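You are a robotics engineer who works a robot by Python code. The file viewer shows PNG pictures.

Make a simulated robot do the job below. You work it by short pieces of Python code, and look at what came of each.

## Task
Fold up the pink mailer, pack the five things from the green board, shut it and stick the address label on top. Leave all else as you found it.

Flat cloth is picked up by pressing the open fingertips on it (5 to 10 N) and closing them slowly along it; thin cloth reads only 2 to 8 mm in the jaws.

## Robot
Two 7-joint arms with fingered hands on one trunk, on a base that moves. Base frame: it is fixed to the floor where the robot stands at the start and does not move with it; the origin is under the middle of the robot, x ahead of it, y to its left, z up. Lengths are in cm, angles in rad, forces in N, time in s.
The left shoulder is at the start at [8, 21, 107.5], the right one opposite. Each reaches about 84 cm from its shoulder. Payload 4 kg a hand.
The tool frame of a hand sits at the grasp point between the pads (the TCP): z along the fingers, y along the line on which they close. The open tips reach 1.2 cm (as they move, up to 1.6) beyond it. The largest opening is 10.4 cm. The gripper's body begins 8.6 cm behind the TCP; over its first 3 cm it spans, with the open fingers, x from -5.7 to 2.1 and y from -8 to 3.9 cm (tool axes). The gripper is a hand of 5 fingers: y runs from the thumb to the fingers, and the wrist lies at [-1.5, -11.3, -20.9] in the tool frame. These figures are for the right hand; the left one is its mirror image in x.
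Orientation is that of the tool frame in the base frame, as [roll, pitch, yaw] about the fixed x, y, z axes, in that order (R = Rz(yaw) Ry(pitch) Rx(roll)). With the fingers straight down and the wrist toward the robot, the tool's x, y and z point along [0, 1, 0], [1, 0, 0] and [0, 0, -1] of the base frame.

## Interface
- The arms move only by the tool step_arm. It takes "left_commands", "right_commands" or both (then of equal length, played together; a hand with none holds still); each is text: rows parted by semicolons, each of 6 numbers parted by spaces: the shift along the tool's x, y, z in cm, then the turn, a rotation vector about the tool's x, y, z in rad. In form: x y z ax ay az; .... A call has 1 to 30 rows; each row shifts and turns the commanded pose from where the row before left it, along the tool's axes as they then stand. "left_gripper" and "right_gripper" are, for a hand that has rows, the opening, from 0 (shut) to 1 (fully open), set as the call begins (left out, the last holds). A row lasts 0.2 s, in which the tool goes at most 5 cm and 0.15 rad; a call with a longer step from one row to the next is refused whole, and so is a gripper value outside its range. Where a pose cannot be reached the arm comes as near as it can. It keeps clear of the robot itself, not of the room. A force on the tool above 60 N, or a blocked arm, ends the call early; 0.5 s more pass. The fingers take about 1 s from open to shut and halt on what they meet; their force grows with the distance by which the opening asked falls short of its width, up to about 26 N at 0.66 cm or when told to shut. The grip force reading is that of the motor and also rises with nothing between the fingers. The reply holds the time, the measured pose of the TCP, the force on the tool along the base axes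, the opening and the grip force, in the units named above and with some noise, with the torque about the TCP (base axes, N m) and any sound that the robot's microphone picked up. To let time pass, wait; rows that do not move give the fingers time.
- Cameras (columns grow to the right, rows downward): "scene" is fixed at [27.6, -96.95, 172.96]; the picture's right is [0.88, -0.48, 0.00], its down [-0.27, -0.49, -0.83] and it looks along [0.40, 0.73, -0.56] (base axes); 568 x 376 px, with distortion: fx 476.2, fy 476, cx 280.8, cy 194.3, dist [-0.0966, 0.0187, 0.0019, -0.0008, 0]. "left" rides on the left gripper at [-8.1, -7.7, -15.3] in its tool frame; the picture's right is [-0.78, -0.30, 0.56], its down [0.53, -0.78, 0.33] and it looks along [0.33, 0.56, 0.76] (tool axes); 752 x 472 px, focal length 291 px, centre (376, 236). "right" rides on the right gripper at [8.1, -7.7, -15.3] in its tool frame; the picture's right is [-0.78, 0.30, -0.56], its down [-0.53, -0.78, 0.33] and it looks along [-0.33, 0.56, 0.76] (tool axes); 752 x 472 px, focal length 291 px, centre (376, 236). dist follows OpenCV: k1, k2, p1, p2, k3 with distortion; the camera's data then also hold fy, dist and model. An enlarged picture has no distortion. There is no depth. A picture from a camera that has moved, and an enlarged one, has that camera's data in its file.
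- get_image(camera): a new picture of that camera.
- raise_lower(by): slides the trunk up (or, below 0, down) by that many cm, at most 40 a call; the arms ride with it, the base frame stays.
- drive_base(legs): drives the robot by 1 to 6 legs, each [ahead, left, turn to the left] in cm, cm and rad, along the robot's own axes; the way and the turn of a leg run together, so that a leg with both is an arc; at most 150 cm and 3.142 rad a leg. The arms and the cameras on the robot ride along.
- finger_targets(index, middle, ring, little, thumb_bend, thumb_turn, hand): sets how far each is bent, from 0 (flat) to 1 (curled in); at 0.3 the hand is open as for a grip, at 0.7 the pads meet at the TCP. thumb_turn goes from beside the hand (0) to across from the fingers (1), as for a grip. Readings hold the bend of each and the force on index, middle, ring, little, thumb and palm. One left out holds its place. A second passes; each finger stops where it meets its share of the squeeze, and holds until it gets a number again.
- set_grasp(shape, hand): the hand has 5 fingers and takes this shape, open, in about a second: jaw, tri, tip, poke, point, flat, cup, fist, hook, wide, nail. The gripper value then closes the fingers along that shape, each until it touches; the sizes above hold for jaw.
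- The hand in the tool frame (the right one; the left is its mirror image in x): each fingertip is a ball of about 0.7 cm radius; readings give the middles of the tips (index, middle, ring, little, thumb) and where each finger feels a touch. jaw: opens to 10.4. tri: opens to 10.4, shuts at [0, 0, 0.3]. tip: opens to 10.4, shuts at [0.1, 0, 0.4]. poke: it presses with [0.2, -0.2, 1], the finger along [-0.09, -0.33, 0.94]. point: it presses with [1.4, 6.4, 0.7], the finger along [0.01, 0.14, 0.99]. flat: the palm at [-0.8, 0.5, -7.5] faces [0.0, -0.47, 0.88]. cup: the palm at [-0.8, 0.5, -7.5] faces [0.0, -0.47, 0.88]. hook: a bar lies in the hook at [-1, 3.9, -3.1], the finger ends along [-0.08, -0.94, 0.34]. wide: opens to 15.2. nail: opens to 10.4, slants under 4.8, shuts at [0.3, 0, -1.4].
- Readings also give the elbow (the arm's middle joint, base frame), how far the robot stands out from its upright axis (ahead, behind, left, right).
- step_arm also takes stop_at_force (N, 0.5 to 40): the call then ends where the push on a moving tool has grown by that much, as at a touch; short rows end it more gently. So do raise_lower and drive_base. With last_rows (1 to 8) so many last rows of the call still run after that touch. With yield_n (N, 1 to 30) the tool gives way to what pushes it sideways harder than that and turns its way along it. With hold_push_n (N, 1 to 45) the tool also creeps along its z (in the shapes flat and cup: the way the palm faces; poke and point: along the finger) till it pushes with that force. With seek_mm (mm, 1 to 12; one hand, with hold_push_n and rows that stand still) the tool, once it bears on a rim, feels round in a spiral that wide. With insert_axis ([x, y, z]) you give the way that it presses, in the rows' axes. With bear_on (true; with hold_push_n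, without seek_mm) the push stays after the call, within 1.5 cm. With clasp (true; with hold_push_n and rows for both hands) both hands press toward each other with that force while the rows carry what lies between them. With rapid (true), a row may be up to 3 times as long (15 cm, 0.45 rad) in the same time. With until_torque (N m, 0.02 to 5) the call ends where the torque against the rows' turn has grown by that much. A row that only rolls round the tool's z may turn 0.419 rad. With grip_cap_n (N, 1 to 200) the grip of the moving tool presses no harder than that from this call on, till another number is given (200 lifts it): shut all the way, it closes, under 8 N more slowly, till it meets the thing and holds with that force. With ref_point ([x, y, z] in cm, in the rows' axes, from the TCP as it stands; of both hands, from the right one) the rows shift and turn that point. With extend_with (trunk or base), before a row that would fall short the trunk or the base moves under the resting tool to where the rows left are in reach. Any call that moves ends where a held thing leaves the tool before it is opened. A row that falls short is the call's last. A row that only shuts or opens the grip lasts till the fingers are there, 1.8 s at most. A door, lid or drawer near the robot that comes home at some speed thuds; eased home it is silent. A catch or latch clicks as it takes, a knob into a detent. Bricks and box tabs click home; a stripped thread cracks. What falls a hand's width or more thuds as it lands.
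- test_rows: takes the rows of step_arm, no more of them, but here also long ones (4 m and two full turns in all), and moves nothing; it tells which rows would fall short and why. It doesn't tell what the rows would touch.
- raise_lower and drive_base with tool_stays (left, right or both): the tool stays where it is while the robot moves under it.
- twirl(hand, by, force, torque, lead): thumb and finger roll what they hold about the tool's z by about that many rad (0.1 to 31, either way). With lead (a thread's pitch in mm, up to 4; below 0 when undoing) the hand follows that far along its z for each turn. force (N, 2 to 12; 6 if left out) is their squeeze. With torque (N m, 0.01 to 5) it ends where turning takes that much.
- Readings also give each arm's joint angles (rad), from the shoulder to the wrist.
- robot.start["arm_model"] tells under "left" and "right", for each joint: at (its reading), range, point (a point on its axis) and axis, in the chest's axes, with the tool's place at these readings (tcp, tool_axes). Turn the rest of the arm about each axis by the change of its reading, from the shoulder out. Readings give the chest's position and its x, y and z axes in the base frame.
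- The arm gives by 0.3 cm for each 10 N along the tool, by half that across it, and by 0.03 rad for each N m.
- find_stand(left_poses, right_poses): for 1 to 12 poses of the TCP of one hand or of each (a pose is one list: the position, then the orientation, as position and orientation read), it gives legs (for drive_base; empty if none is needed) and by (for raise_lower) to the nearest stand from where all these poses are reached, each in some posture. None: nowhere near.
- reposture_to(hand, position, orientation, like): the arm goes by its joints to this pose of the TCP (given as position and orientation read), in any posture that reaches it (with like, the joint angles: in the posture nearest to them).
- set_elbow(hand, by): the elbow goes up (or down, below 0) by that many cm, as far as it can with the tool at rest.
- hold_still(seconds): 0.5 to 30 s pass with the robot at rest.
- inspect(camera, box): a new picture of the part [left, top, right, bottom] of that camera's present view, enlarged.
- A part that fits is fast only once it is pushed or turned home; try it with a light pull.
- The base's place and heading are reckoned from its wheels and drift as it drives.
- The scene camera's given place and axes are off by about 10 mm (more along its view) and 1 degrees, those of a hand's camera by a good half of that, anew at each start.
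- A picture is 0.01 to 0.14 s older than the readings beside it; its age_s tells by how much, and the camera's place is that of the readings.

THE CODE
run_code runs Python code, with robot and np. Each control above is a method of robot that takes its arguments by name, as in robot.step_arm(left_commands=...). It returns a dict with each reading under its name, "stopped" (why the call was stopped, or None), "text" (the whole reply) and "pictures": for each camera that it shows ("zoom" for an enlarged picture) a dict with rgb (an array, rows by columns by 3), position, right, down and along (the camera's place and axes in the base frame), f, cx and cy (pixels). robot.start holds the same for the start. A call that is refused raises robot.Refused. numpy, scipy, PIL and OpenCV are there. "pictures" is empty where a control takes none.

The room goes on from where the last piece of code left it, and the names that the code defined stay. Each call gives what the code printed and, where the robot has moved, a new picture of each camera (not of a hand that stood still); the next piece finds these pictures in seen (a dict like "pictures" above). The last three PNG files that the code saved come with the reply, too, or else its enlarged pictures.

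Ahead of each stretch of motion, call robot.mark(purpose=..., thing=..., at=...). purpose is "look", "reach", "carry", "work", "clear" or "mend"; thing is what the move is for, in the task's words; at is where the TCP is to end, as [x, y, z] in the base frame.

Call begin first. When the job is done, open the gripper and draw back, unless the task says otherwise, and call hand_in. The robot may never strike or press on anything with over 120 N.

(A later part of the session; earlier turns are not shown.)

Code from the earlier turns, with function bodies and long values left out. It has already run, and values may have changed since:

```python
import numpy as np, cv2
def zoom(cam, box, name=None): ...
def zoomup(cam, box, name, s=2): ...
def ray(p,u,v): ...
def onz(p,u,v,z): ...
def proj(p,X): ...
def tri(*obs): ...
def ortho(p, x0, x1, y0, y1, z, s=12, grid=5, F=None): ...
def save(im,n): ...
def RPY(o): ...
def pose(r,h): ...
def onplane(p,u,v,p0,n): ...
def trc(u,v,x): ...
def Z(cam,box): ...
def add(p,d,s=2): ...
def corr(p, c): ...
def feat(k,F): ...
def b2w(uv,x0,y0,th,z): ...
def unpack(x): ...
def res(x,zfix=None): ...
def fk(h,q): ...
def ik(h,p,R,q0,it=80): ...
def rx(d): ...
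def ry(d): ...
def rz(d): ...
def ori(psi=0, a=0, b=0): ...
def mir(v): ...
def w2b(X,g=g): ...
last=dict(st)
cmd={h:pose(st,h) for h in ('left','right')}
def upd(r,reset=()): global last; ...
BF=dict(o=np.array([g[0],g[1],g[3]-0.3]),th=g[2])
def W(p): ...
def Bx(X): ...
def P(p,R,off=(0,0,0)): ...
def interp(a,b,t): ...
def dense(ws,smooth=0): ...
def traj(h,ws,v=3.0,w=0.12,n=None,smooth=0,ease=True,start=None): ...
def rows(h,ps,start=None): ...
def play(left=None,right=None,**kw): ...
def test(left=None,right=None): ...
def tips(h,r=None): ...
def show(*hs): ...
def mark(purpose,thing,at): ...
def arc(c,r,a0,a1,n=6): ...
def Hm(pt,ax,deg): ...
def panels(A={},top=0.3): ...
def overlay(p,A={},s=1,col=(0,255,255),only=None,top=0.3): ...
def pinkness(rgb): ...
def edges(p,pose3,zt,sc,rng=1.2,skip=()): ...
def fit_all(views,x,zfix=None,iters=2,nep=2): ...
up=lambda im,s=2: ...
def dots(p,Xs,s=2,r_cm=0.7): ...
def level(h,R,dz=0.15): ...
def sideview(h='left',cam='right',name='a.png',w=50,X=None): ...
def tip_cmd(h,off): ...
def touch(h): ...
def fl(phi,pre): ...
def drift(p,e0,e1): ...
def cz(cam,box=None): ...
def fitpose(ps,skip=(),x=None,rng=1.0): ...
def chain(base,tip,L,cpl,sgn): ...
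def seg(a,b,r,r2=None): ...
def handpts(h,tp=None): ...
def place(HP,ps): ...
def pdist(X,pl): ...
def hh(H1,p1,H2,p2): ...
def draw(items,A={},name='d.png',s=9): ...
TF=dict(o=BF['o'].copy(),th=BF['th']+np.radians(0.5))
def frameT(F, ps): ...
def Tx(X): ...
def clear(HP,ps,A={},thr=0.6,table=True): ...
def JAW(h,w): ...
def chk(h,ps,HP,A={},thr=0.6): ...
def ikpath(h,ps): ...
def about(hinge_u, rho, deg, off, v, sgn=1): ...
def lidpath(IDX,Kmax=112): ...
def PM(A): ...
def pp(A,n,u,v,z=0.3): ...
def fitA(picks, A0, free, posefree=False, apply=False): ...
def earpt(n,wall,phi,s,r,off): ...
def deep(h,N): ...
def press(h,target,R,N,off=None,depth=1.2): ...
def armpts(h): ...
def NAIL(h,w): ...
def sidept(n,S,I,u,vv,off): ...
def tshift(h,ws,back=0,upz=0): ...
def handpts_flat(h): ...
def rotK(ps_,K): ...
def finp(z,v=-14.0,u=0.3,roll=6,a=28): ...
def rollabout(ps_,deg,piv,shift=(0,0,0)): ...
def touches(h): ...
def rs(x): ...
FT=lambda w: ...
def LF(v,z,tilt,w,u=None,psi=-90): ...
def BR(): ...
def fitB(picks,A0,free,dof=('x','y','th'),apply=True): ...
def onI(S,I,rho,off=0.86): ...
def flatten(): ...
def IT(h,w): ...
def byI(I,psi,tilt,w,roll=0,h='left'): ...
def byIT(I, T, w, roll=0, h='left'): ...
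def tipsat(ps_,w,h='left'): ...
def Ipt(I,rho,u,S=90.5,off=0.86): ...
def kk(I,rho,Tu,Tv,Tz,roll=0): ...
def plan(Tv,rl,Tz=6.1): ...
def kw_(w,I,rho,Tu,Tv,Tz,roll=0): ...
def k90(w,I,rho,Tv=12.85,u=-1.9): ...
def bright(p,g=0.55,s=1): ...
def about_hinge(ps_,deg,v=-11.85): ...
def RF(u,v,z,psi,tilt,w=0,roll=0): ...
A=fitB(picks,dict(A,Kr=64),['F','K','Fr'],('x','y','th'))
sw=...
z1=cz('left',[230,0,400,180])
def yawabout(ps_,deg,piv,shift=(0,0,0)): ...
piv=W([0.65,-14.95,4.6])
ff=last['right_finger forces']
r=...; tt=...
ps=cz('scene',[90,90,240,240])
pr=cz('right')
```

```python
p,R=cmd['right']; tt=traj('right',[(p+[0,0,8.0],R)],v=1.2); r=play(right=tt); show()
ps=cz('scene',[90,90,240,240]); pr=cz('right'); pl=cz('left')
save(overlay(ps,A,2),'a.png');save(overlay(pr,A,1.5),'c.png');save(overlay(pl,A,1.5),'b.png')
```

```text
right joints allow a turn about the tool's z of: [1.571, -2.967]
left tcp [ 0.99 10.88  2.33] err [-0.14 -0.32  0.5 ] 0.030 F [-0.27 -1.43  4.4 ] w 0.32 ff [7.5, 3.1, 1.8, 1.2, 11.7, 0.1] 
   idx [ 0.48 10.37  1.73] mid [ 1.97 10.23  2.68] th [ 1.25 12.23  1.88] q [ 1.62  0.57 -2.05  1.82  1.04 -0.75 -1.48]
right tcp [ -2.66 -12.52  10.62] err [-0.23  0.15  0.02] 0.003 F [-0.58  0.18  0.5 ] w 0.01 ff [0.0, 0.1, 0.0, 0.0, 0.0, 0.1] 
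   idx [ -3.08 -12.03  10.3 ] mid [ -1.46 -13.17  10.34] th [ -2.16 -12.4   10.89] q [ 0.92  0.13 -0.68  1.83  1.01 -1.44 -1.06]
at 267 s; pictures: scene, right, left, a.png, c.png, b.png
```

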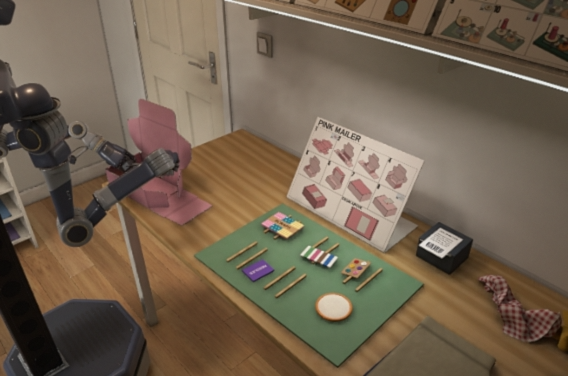

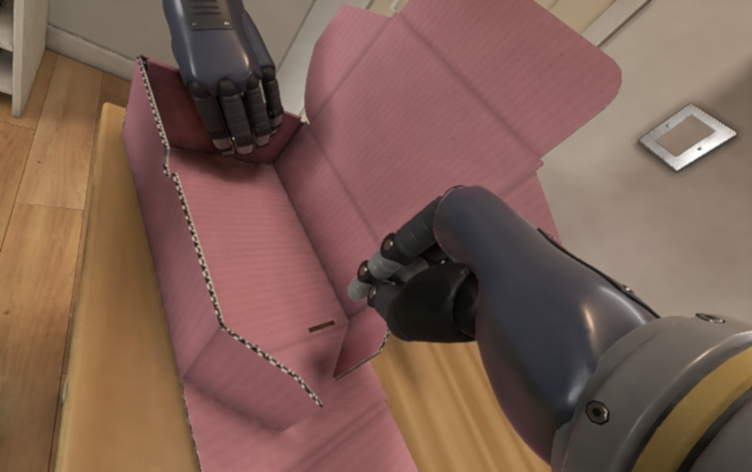

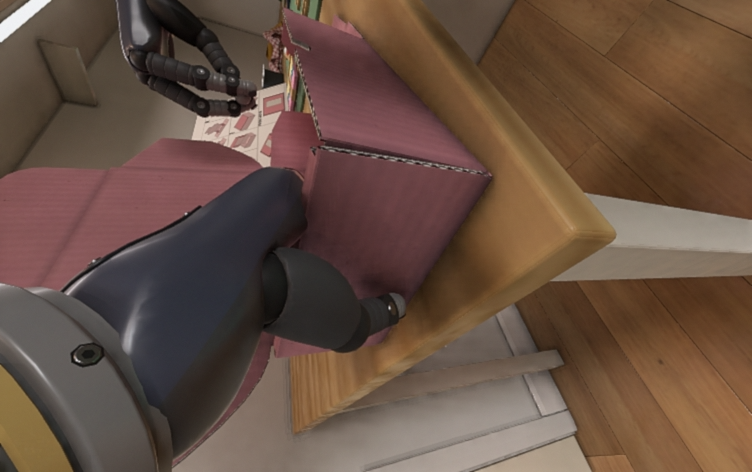

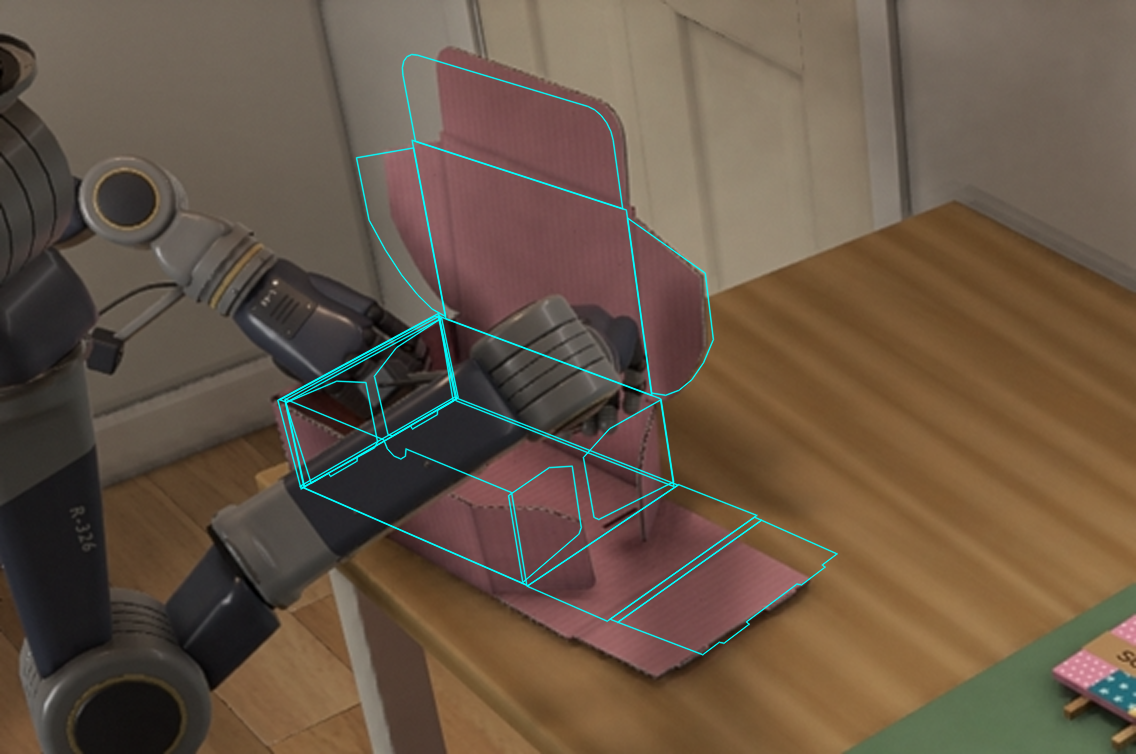

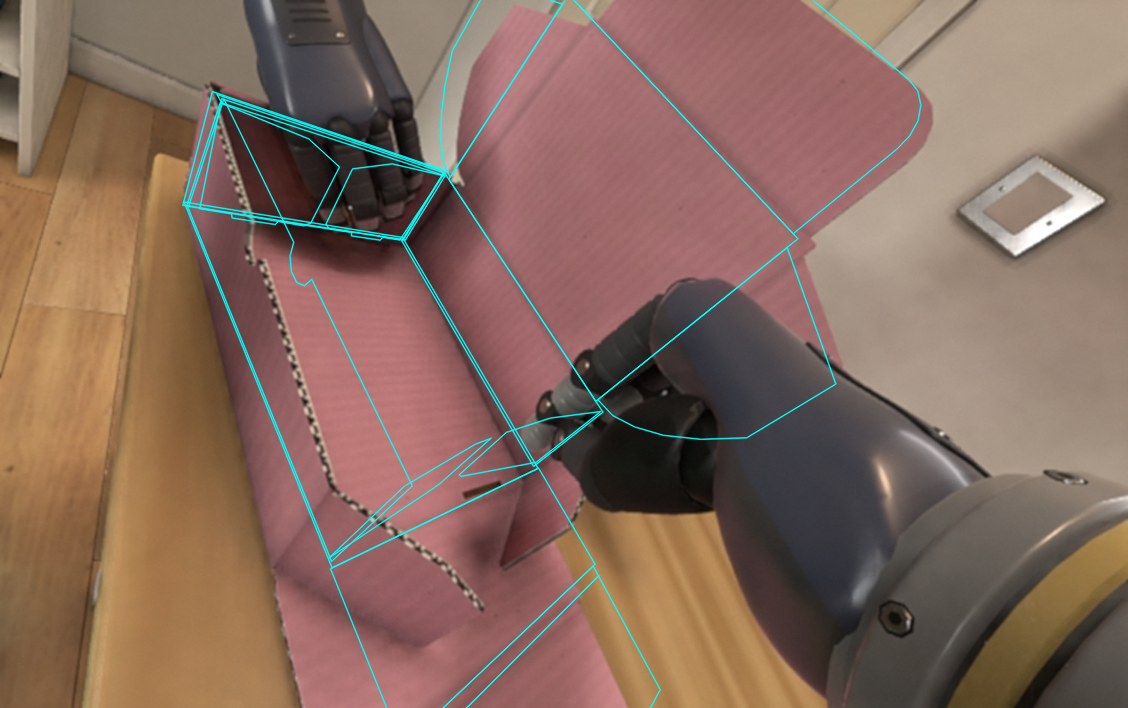

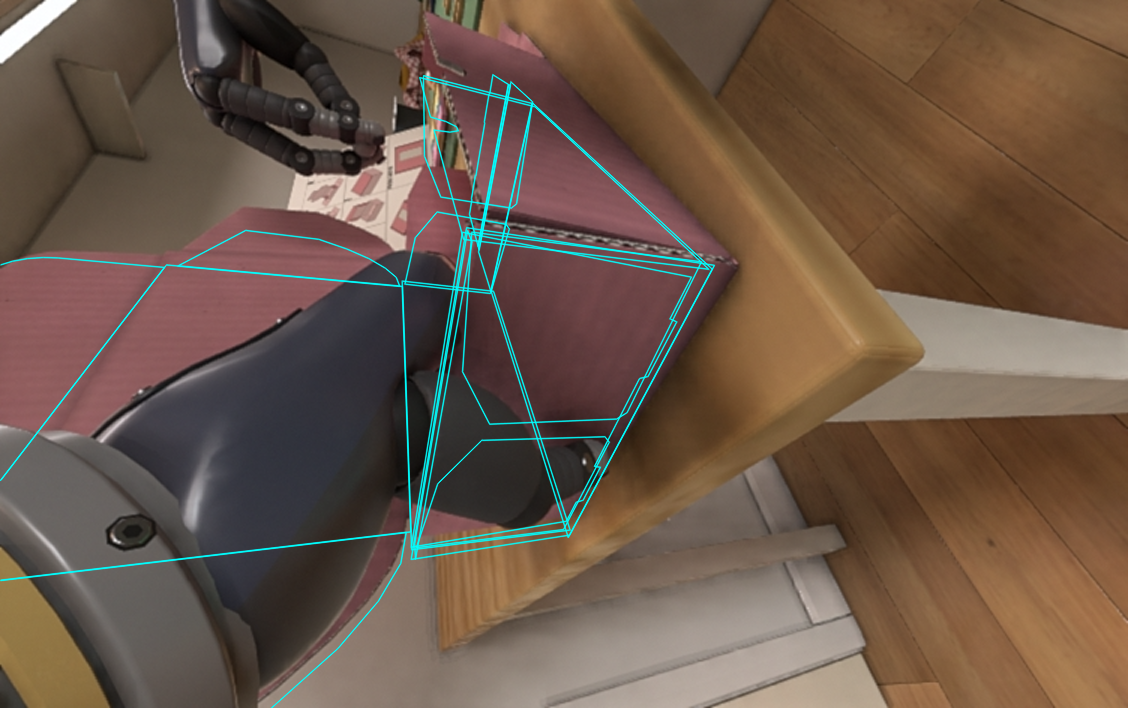

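```python
picks=[(ps,2,'Ir',-7.04,-27.59,657,676),(ps,2,'Ir',7.04,-27.59,804,584),(ps,2,'Fr',-13.48,-18.66,585,523),(ps,2,'Fr',-8.1,-18.6,594,584),(ps,2,'Fr',-14.74,-16.18,541,507),(ps,2,'Fr',-15.08,-11.55,468,505),(ps,2,'Kr',8.1,-18.6,646,541),(ps,2,'Dl',27.11,17.44,385,153),(ps,2,'L',30.16,10.7,441,133),(ps,2,'Dr',27.11,-17.44,702,272),(ps,2,'Fl',-15.08,11.55,278,399),
(pr,1.5,'Fr',-15.08,-11.55,334,490),(pr,1.5,'Fr',-13.48,-18.66,482,609),(pr,1.5,'Fr',-8.1,-18.6,426,646),(pr,1.5,'Sr',-7.72,-11.85,273,570),(pr,1.5,'Kr',8.1,-18.6,503,567),(pr,1.5,'Kr',13.48,-18.66,572,530),(pr,1.5,'Fl',-15.08,11.55,211,88),(pr,1.5,'L',30.16,-10.7,815,242),(pr,1.5,'Dl',27.11,17.44,515,6),
(pl,1.5,'Sl',-7.72,11.85,737,263),(pl,1.5,'Fl',-15.08,11.55,481,217)]
A=fitB(picks,dict(A,Fr=40,Kr=55),['F','K','Fr','Kr'],('x','y','th')); print(Tx(BF['o']),np.degrees(BF['th']-TF['th']))
save(overlay(ps,A,2),'a.png'); show()
wq=5.2; HQ=handpts('right',JAW('right',wq))
def RQ(u,v,z,psi=0,roll=0,tilt=0): return P([u,v,z],ori(psi,tilt,roll))
cmd['right']=pose(last,'right')
ap=[RQ(-0.5,-18,11.0,18),RQ(-0.5,-20.0,6.0,3),RQ(-0.5,-19.3,2.4,0)]
pu=[RQ(-0.4,-16,2.3,0),RQ(-0.3,-13.0,2.2,0,4)]
for p_,(e,k_) in zip(ap+pu,((A['Fr'],A['Kr']),)*3+((52,55),(92,90))): print(clear(HQ,p_,dict(A,Fr=e,Kr=k_),0.5),tipsat(p_,wq,'right')[[0,4]].ravel())
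for D,v_,rl in ((15,-13.6,12),(25,-15.3,20),(35,-16.6,27),(47,-17.6,36)):
    B0=dict(BF); p_=RQ(-0.6,v_,1.4,0,rl); q_=about_hinge(p_,-D); print(D,clear(HQ,q_,dict(A,Sr=D,Fr=90,Kr=90),0.6,table=False))
tt=traj('right',ap+pu,v=2,w=0.12); ikpath('right',tt); test(right=tt+[RQ(-0.6,-17.6,1.4,0,36)])
```

```text
{'F': 88.9, 'K': 85.2, 'Fr': 39.1, 'Kr': 48.4} {'x': -1.08, 'y': 0.18, 'th': -4.78} res [0.13 0.47 0.13 0.28 0.3  0.51 0.21 0.29 0.14 0.56 0.5  0.04 0.21 0.54 0.15 0.15 0.22 0.37 0.64 0.11 0.47 0.33]
[-9.37 13.41  0.  ] 9.388702148112117
left tcp [ 1.17 10.83  2.33] err [-0.11 -0.33  0.5 ] 0.030 F [-0.15 -1.45  4.4 ] w 0.32 ff [7.5, 3.1, 1.8, 1.2, 11.7, 0.1] 
   idx [ 0.71 10.28  1.73] mid [ 2.2  10.26  2.68] th [ 1.32 12.2   1.88] q [ 1.62  0.57 -2.05  1.82  1.04 -0.75 -1.48]
right tcp [ -0.51 -12.8   10.62] err [-0.24  0.13  0.02] 0.003 F [-0.59  0.13  0.5 ] w 0.01 ff [0.0, 0.1, 0.0, 0.0, 0.0, 0.1] 
   idx [ -0.98 -12.34  10.3 ] mid [  0.74 -13.34  10.34] th [ -0.03 -12.63  10.89] q [ 0.92  0.13 -0.68  1.83  1.01 -1.44 -1.06]
{} [  2.47 -16.4   10.62  -3.71 -19.04  10.72]
{} [  2.78 -19.23   5.62  -3.87 -20.18   5.72]
{} [  2.82 -18.7    2.02  -3.87 -19.3    2.12]
{'Fr-th': -0.2, 'Fr-thtip': 0.1, 'Kr-idx': -0.7, 'Kr-idxtip': -0.5} [  2.92 -15.4    1.92  -3.77 -16.     2.02]
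{'Fr-th': 0.4, 'Kr-idx': -0.3, 'Kr-idxtip': -0.1} [  3.02 -12.37   1.86  -3.67 -12.98   1.92]
15 {'Fr-th': -0.2, 'Fr-thtip': 0.5, 'Kr-idx': -0.8, 'Kr-idxtip': -0.0, 'Sr-thtip': 0.0, 'Sr-midtip': -0.2, 'Sr-idxtip': 0.2, 'Sr-ringtip': -0.2}
25 {'Kr-idx': 0.4, 'Sr-thtip': 0.1, 'Sr-idxtip': 0.3, 'Sr-littip': 0.3, 'Sr-midtip': -0.4, 'Sr-ringtip': -0.5, 'Rr-littip': 0.3, 'Ir-littip': 0.3}
35 {'Sr-thtip': 0.1, 'Sr-ring': 0.4, 'Sr-idxtip': 0.4, 'Sr-midtip': -0.5, 'Sr-ringtip': -0.8, 'Rr-littip': 0.2, 'Rr-ring': 0.4, 'Rr-ringtip': -0.4, 'Ir-littip': -0.3, 'Ir-ring': 0.5, 'Ir-ringtip': 0.2}
47 {'Sr-thtip': 0.1, 'Sr-ring': 0.5, 'Sr-idxtip': 0.5, 'Sr-midtip': -0.6, 'Sr-ringtip': -0.4, 'Sr-mid': 0.5, 'Rr-ring': 0.0, 'Rr-midtip': 0.4, 'Rr-ringtip': -0.6, 'Ir-littip': -0.8, 'Ir-ring': -0.1, 'Ir-lit': 0.2, 'Ir-ringtip': -0.6}
right 0.6 0.6 0.6 0.6 0.5 0.5 0.5 0.6 0.7 0.7 0.7 0.7 0.7 0.7 0.7 [ 0.59 -0.03 -0.71  1.84  0.07 -1.18 -0.02]
right_commands every row is in reach
right fingertips at the last pose, as now bent (base frame): [[61.4, 38.6, 79.7], [62.3, 37.3, 78.4], [62.6, 35.8, 78.0], [63.9, 34.2, 77.9], [62.4, 37.9, 79.5]]
at 267 s; pictures: scene, a.png
```

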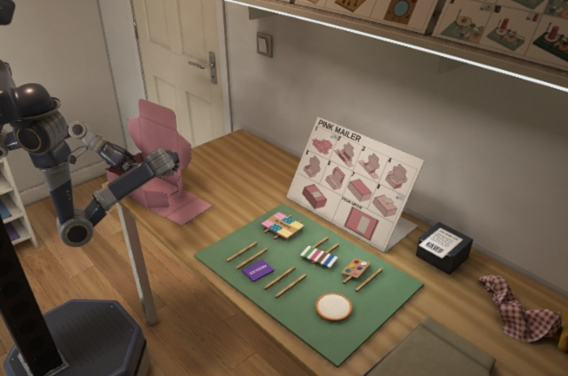

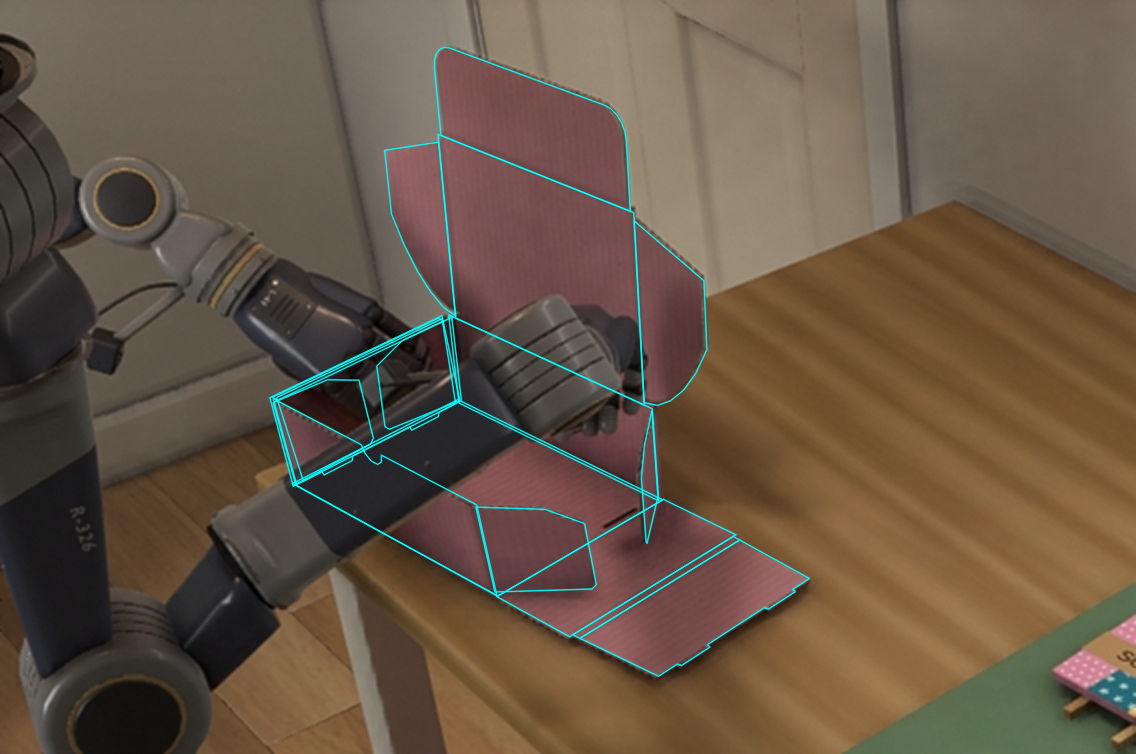

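```python
wq=6.6; HQ=handpts('right',JAW('right',wq))
ap=[RQ(-0.3,-17.5,11.0,20),RQ(-0.1,-20.2,6.5,4),RQ(-0.1,-19.6,2.5,0)]
pu=[RQ(-0.1,-16,2.3,0),RQ(-0.1,-13.1,2.1,0,3)]
ta=traj('right',ap,v=2.2,w=0.12,smooth=1.2); chk('right',ta,HQ,A,0.4)
tb=traj('right',pu,v=1.1,start=ta[-1]); print(len(ta),len(tb))
mark('work','pink mailer: right ears in',tb[-1][0])
r=play(right=ta+tb,right_gripper=wq/10.4); show(); print(touches('right'))
A.update(Fr=92,Kr=95)
ps=cz('scene',[90,90,240,240]); pr=cz('right')
save(overlay(ps,A,2),'a.png');save(overlay(pr,A,1.5),'c.png')
```

```text
11 8
right joints allow a turn about the tool's z of: [1.571, -3.665]
left tcp [ 1.18 10.96  2.19] err [-0.1  -0.21  0.36] 0.017 F [-0.78 -0.33  3.9 ] w 0.51 ff [7.8, 2.5, 1.1, 0.9, 12.1, 0.7] 
   idx [ 0.91 10.44  1.68] mid [ 2.1  10.41  2.65] th [ 1.44 12.32  1.78] q [ 1.62  0.57 -2.05  1.82  1.01 -0.76 -1.46]
right tcp [  0.15 -13.07   1.9 ] err [ 0.25  0.03 -0.2 ] 0.007 F [ 0.01 -1.84  0.3 ] w 6.62 ff [0.9, 0.0, 0.0, 0.1, 0.7, 0.0] 
   idx [  4.2  -12.57   1.6 ] mid [  4.17 -14.11   1.51] th [ -3.95 -13.     1.56] q [ 0.74 -0.02 -0.86  1.83  0.05 -1.16 -0.02]
[array([  4.71, -11.77,   5.74]), None, None, None, array([ -3.96, -12.05,   7.57])]
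at 271 s; pictures: scene, right, a.png, c.png
```

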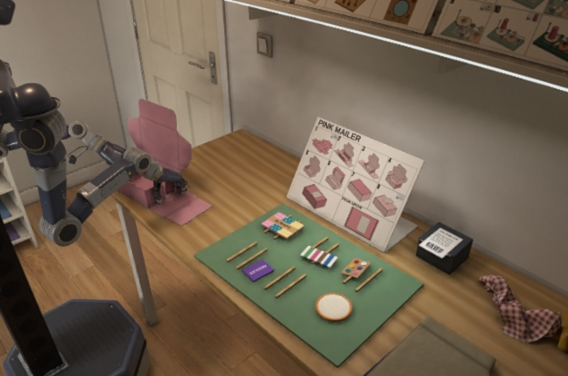

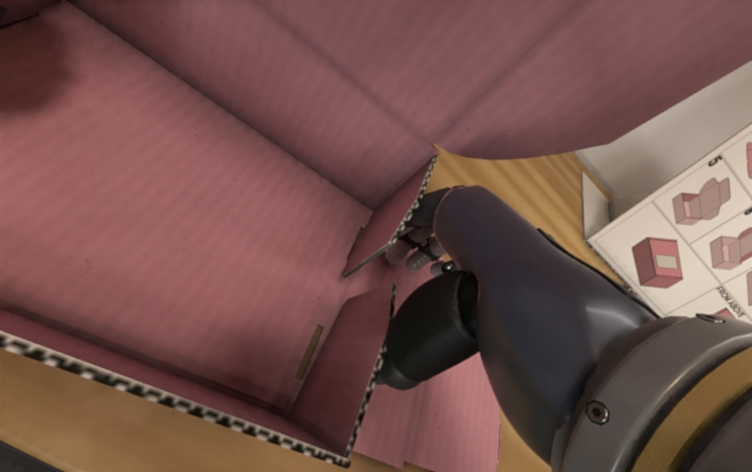

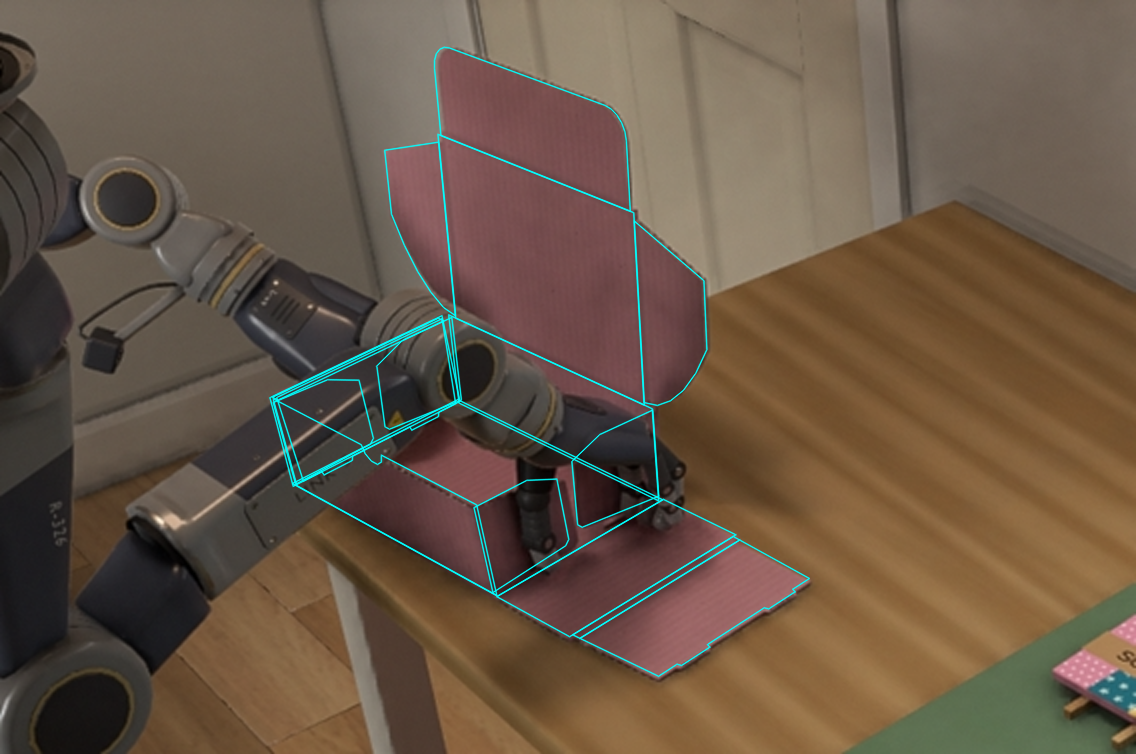

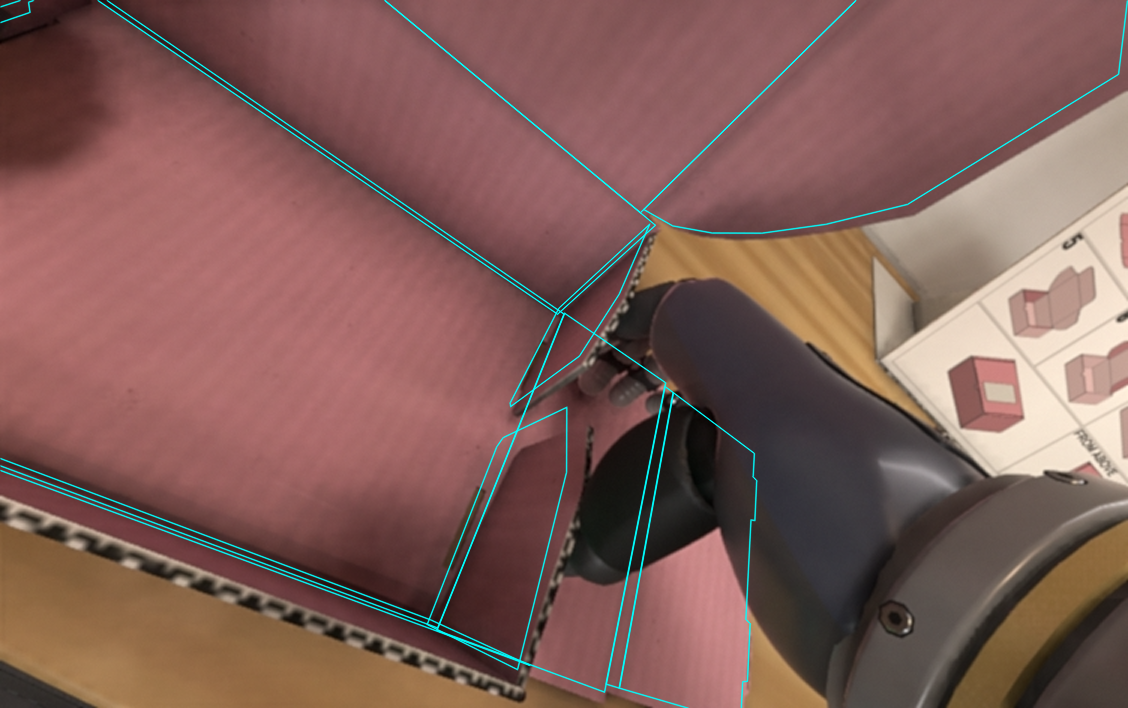

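```python
pL=pose(last,'left'); pL=(pL[0]+BR()@[0,0.1,0],pL[1])
Ds=np.array([0,8,16,25,34,42]); vs=[-12.85,-13.0,-13.6,-14.4,-15.3,-16.15]; rs_=[3,6,10,14,17,19]
seq=np.r_[0,0,0,np.cumsum([1.2,2,2.6]+[3]*11+[2.2,1.0])]; print(seq)
tl=[about_hinge(pL,d) for d in seq]
tr=[RQ(-0.15,np.interp(d,Ds,vs),1.05+0.1*d/42,0,np.interp(d,Ds,rs_)) for d in seq]
tr[0]=RQ(-0.12,-12.95,1.6,0,3); tr[1]=RQ(-0.15,-12.87,1.2,0,3)
test(left=tl,right=tr)
HLc=handpts('left'); print([hh(HLc,a,HQ,b)[0] for a,b in list(zip(tl,tr))[::3]])
mark('work','pink mailer: crease the right side wall',tl[-1][0])
r=play(left=tl,right=tr); show(); print(touches('right'))
B_flat={k:(v.copy() if hasattr(v,'copy') else v) for k,v in BF.items()}
def settip(D):
    BF.update({k:(v.copy() if hasattr(v,'copy') else v) for k,v in B_flat.items()}); h=W([0,-11.85,0.1]); BF['roll']=D; BF['o']=h-BR()@[0,-11.85,0.1]
settip(42)
ps=cz('scene',[80,70,260,240]); pr=cz('right')
save(overlay(ps,dict(A,Sr=42),2),'a.png');save(overlay(pr,dict(A,Sr=42),1.5),'c.png'); settip(0)
```

```text
[ 0.   0.   0.   1.2  3.2  5.8  8.8 11.8 14.8 17.8 20.8 23.8 26.8 29.8 32.8 35.8 38.8 41.  42. ]
left_commands every row is in reach
left fingertips at the last pose, as now bent (base frame): [[54.8, 58.1, 94.5], [56.2, 57.9, 95.2], [57.6, 57.5, 96.0], [58.6, 56.7, 97.3], [54.8, 59.5, 95.8]]
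right_commands every row is in reach
right fingertips at the last pose, as now bent (base frame): [[65.1, 41.6, 79.0], [65.7, 40.1, 78.4], [66.4, 38.5, 78.3], [67.0, 36.9, 78.9], [57.8, 38.0, 78.9]]
[14.6, 14.1, 12.8, 12.0, 11.1, 10.1, 9.2]
left joints allow a turn about the tool's z of: [2.618, -4.189]|right joints allow a turn about the tool's z of: [2.618, -3.142]
left tcp [ 0.93  3.9  17.22] err [-0.25  0.12  0.24] 0.018 F [ 0.8  -0.43 -2.9 ] w 0.41 ff [7.2, 2.1, 1.2, 1.4, 10.9, 0.7] 
   idx [ 0.67  3.85 16.49] mid [ 1.85  3.17 17.22] th [ 1.29  5.24 17.8 ] q [ 0.21  0.98 -1.24  1.83  0.64 -1.84 -0.6 ]
right tcp [  0.18 -15.98   1.93] err [0.33 0.17 0.78] 0.033 F [-0.7   3.08 14.4 ] w 6.64 ff [0.8, 6.7, 8.4, 0.0, 0.8, 0.1] 
   idx [  4.22 -15.35   1.88] mid [  4.23 -16.8    1.38] th [ -3.91 -15.88   1.51] q [ 0.87  0.01 -0.69  1.74  0.51 -1.2  -0.29]
[array([  4.41, -15.89,   7.15]), array([  4.18, -17.06,   0.43]), array([  4.44, -18.66,   0.43]), None, array([ -4.49, -16.53,   6.39])]
at 276 s; pictures: scene, right, left, a.png, c.png
```

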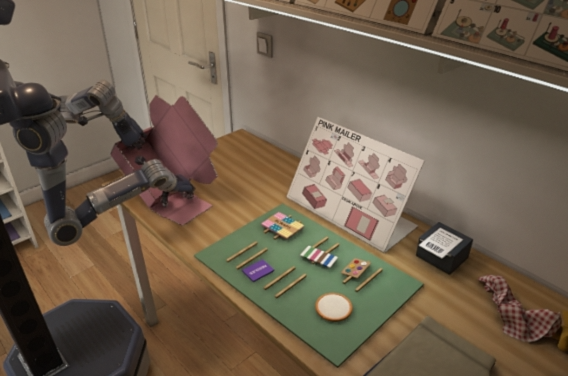

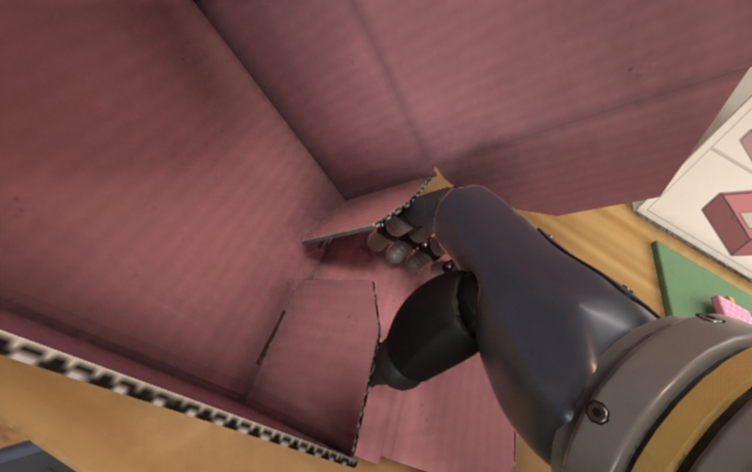

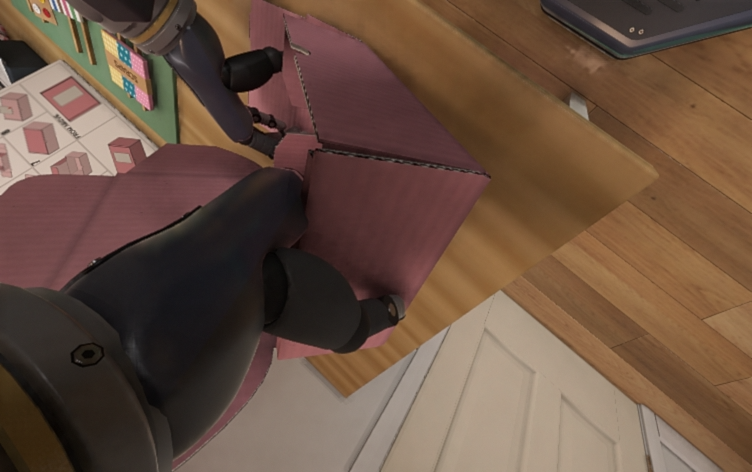

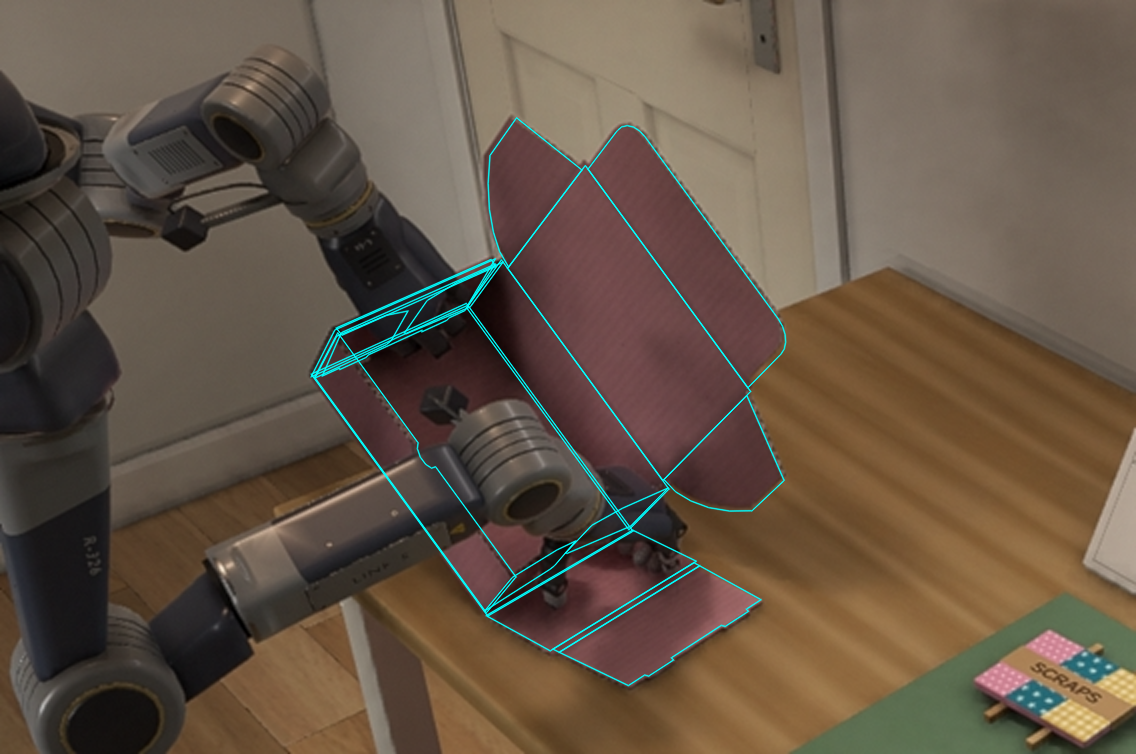

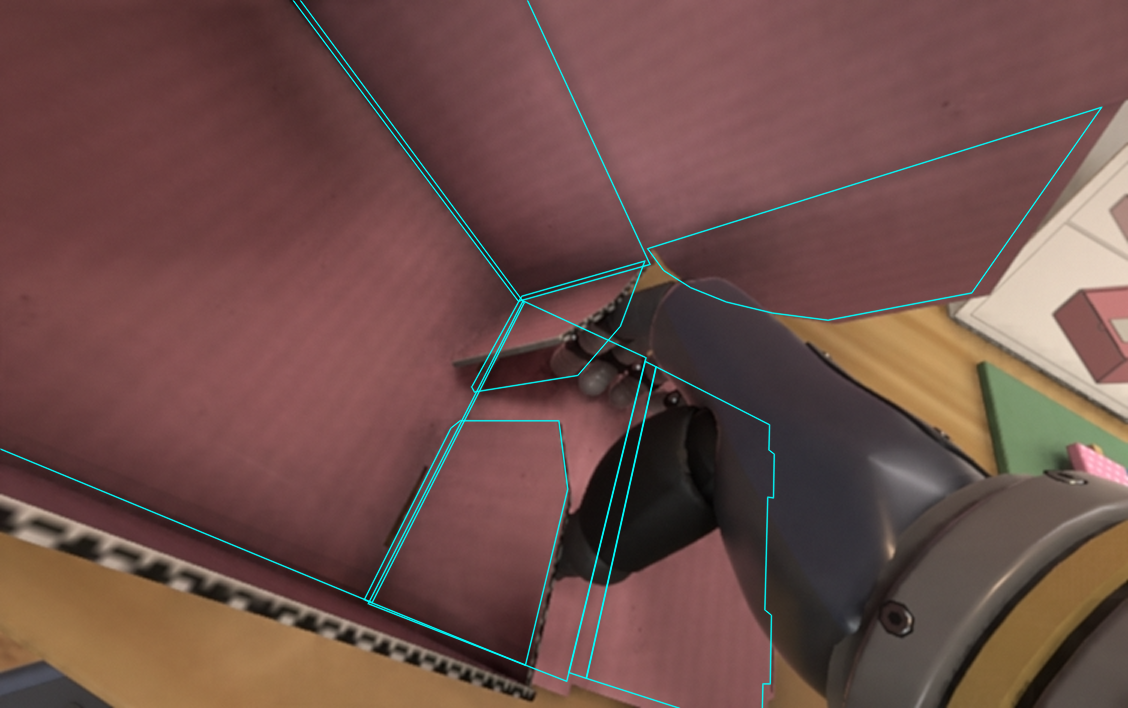

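```python
seq=[44,47,50,53,56,58.5,60]
tl=[about_hinge(pL,d) for d in seq]
tr=[RQ(-0.3,np.interp(d,[42,60],[-16.15,-17.4]),np.interp(d,[42,60],[1.15,1.55]),0,np.interp(d,[42,60],[19,26])) for d in seq]
test(left=tl,right=tr); print([hh(HLc,a,HQ,b) for a,b in list(zip(tl,tr))[::3]])
print(clear(HQ,about_hinge(tr[-1],-60),dict(A,Sr=60,Fr=90,Kr=110),0.8,table=False))
# the way out for the right hand, and the lowering of the box
w1_=1.5; H1=handpts('right',JAW('right',w1_))
out=[RQ(-0.5,-18.6,2.8,0,26),RQ(-1.5,-24,6.0,15,22,10),RF(-1.0,-30.5,7.5,60,35,w1_,6),RF(-0.2,-30.5,5.2,88,45,w1_)]
to=traj('right',out,v=2.0,w=0.12,smooth=1.5,start=tr[-1]); print(len(to))
for i,p_ in enumerate(to):
    c=clear(HQ if i<5 else H1,about_hinge(p_,-60),dict(A,Sr=60,Fr=90,Kr=90),1.0,table=False)
    if c: print(i,c)
ikpath('right',tr+to); test(right=tr+to)
```

```text
left_commands every row is in reach
left fingertips at the last pose, as now bent (base frame): [[56.8, 52.7, 98.6], [58.3, 52.3, 99.0], [59.9, 51.9, 99.6], [61.0, 50.7, 100.5], [57.0, 53.8, 100.2]]
right_commands every row is in reach
right fingertips at the last pose, as now bent (base frame): [[65.4, 40.4, 79.5], [66.0, 38.9, 78.7], [66.7, 37.4, 78.3], [67.4, 35.7, 78.8], [58.1, 36.8, 79.3]]
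[(9.0, np.str_('mid'), np.str_('cam')), (7.8, np.str_('mid'), np.str_('cam')), (6.8, np.str_('mid'), np.str_('cam'))]
{'Fr-th': -0.5, 'Fr-thtip': -0.4, 'Kr-idx': -0.3, 'Sr-thtip': 0.2, 'Sr-midtip': -0.3, 'Sr-idxtip': 0.5, 'Sr-ringtip': -0.5, 'Rr-ring': 0.8, 'Rr-midtip': 0.6, 'Rr-ringtip': -0.6, 'Ir-littip': -0.0, 'Ir-ring': 0.7, 'Ir-ringtip': -0.4}
17
0 {'Fr-th': -0.1, 'Fr-thtip': -0.1, 'Kr-midtip': 1.0, 'Kr-idx': -0.7, 'Kr-idxtip': -0.7, 'Kr-mid': 0.8, 'Sr-midtip': 0.5, 'Sr-thtip': 1.0, 'Sr-ringtip': 0.6, 'Rr-midtip': 0.6, 'Rr-ringtip': 0.2, 'Ir-littip': 0.7, 'Ir-ringtip': 0.1}
1 {'Fr-thtip': 1.0, 'Kr-idx': 0.6, 'Kr-idxtip': 0.0}
right 0.8 0.8 0.8 0.8 0.8 0.7 0.7 0.7 0.7 0.6 0.6 0.5 0.5 0.4 0.4 0.4 0.4 0.4 0.3 0.2 0.1 X X X [ 0.45  1.26 -0.68  0.03  1.61 -2.01 -2.67]
right_commands right hand would fall short: row 23, 24 (row 23: joint 6 at its end (1 is at the shoulder); short by 0.5 cm and 0.087 rad; the last pose is in reach with the trunk moved by -20.0 cm; with extend_with the robot looks for a place from which the rows are in reach)
right fingertips at the last pose, as now bent (base frame): [[64.7, 27.2, 85.0], [66.3, 27.7, 85.0], [68.0, 28.1, 85.3], [69.6, 27.8, 86.2], [67.3, 21.9, 79.3]]
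at 276 s; pictures: scene
```

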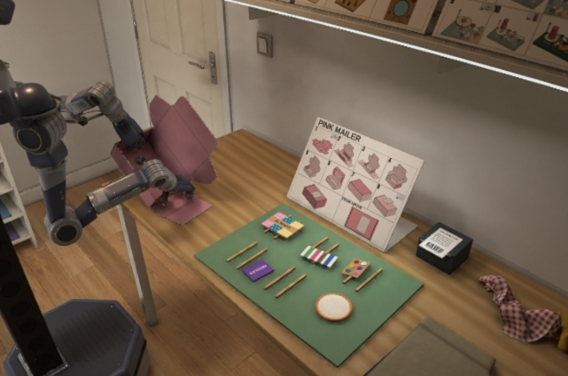

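```python
wq=6.6
def RI(u,v,z,psi,tilt,roll,w=None): return byI([u,v,z],psi,tilt,wq if w is None else w,roll,'right')
out=[RQ(-0.5,-19.0,3.0,0,26),RQ(-1.2,-24.5,5.5,8,30,0),RI(1.0,-30.0,6.5,20,0,35)]
to=traj('right',out,v=1.8,w=0.12,smooth=1.5,start=tr[-1]); print(len(to)); ikpath('right',tr+to); test(right=tr+to)
mark('work','pink mailer: crease the right side wall',tl[-1][0])
r=play(left=tl,right=tr); show()
if not r['stopped']:
    dn=np.r_[60,60,60,60,59,np.arange(56.5,3,-4.0),2.0,0.5,0]
    tl2=[about_hinge(pL,d) for d in dn]
    mark('carry','pink mailer: set it flat again',tl2[-1][0])
    r=play(left=tl2,right=to); show()
A.update(Sr=24,Ir=0,Fr=80,Kr=75)
ps=cz('scene',[90,90,240,240]); pr=cz('right')
save(overlay(ps,A,2),'a.png');save(overlay(pr,A,1.5),'c.png')
```

```text
11
right 0.8 0.8 0.8 0.8 0.8 0.7 0.7 0.7 0.7 0.6 0.5 0.5 0.5 0.5 0.5 0.5 0.5 0.5 [ 1.24  0.77 -1.07  1.12  1.52 -1.49 -0.66]
right_commands every row is in reach
right fingertips at the last pose, as now bent (base frame): [[67.8, 27.0, 84.5], [68.8, 26.0, 83.5], [69.9, 24.8, 82.9], [71.2, 23.5, 83.0], [62.2, 21.2, 84.2]]
left joints allow a turn about the tool's z of: [1.222, -2.094]|right joints allow a turn about the tool's z of: [2.793, -2.793]
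left tcp [ 0.92 -2.04 21.27] err [-0.26  0.17  0.29] 0.022 F [-1.15  1.97  0.2 ] w 0.41 ff [6.9, 1.6, 0.9, 0.6, 11.8, 0.2] 
   idx [ 0.62 -1.83 20.67] mid [ 1.84 -2.73 21.05] th [ 1.27 -0.95 22.24] q [-0.17  1.33 -1.34  1.42  0.9  -1.96 -0.51]
right tcp [ -0.09 -17.33   2.01] err [0.21 0.07 0.46] 0.029 F [-0.01  1.84 10.3 ] w 6.1 ff [0.9, 0.0, 11.2, 0.0, 0.9, 0.0] 
   idx [  3.67 -16.59   2.07] mid [  3.83 -18.05   1.32] th [ -3.91 -17.23   1.67] q [ 0.92  0.05 -0.64  1.68  0.68 -1.26 -0.34]
left joints allow a turn about the tool's z of: [4.014, -0.524]|right joints allow a turn about the tool's z of: [3.142, -0.873]
left tcp [ 1.13 10.92  2.43] err [-0.05 -0.14  0.24] 0.014 F [-0.06  0.13 -0.9 ] w 0.32 ff [6.4, 1.9, 2.7, 0.6, 11.8, 0.5] 
   idx [ 0.77 10.36  1.93] mid [ 2.1  10.35  2.83] th [ 1.5  12.31  1.97] q [ 1.32  0.94 -2.15  1.83  1.01 -0.4  -1.07]
right tcp [ -2.42 -32.26   6.51] err [ 0.12 -0.21  0.04] 0.003 F [-0.24  0.2   0.7 ] w 6.54 ff [0.0, 0.0, 0.0, 0.0, 0.0, 0.0] 
   idx [  1.07 -30.21   6.53] mid [  1.61 -31.61   5.67] th [ -6.33 -33.42   6.25] q [ 1.01  0.62 -0.56  1.12  1.18 -1.71 -0.71]
at 283 s; pictures: scene, right, left, a.png, c.png
```

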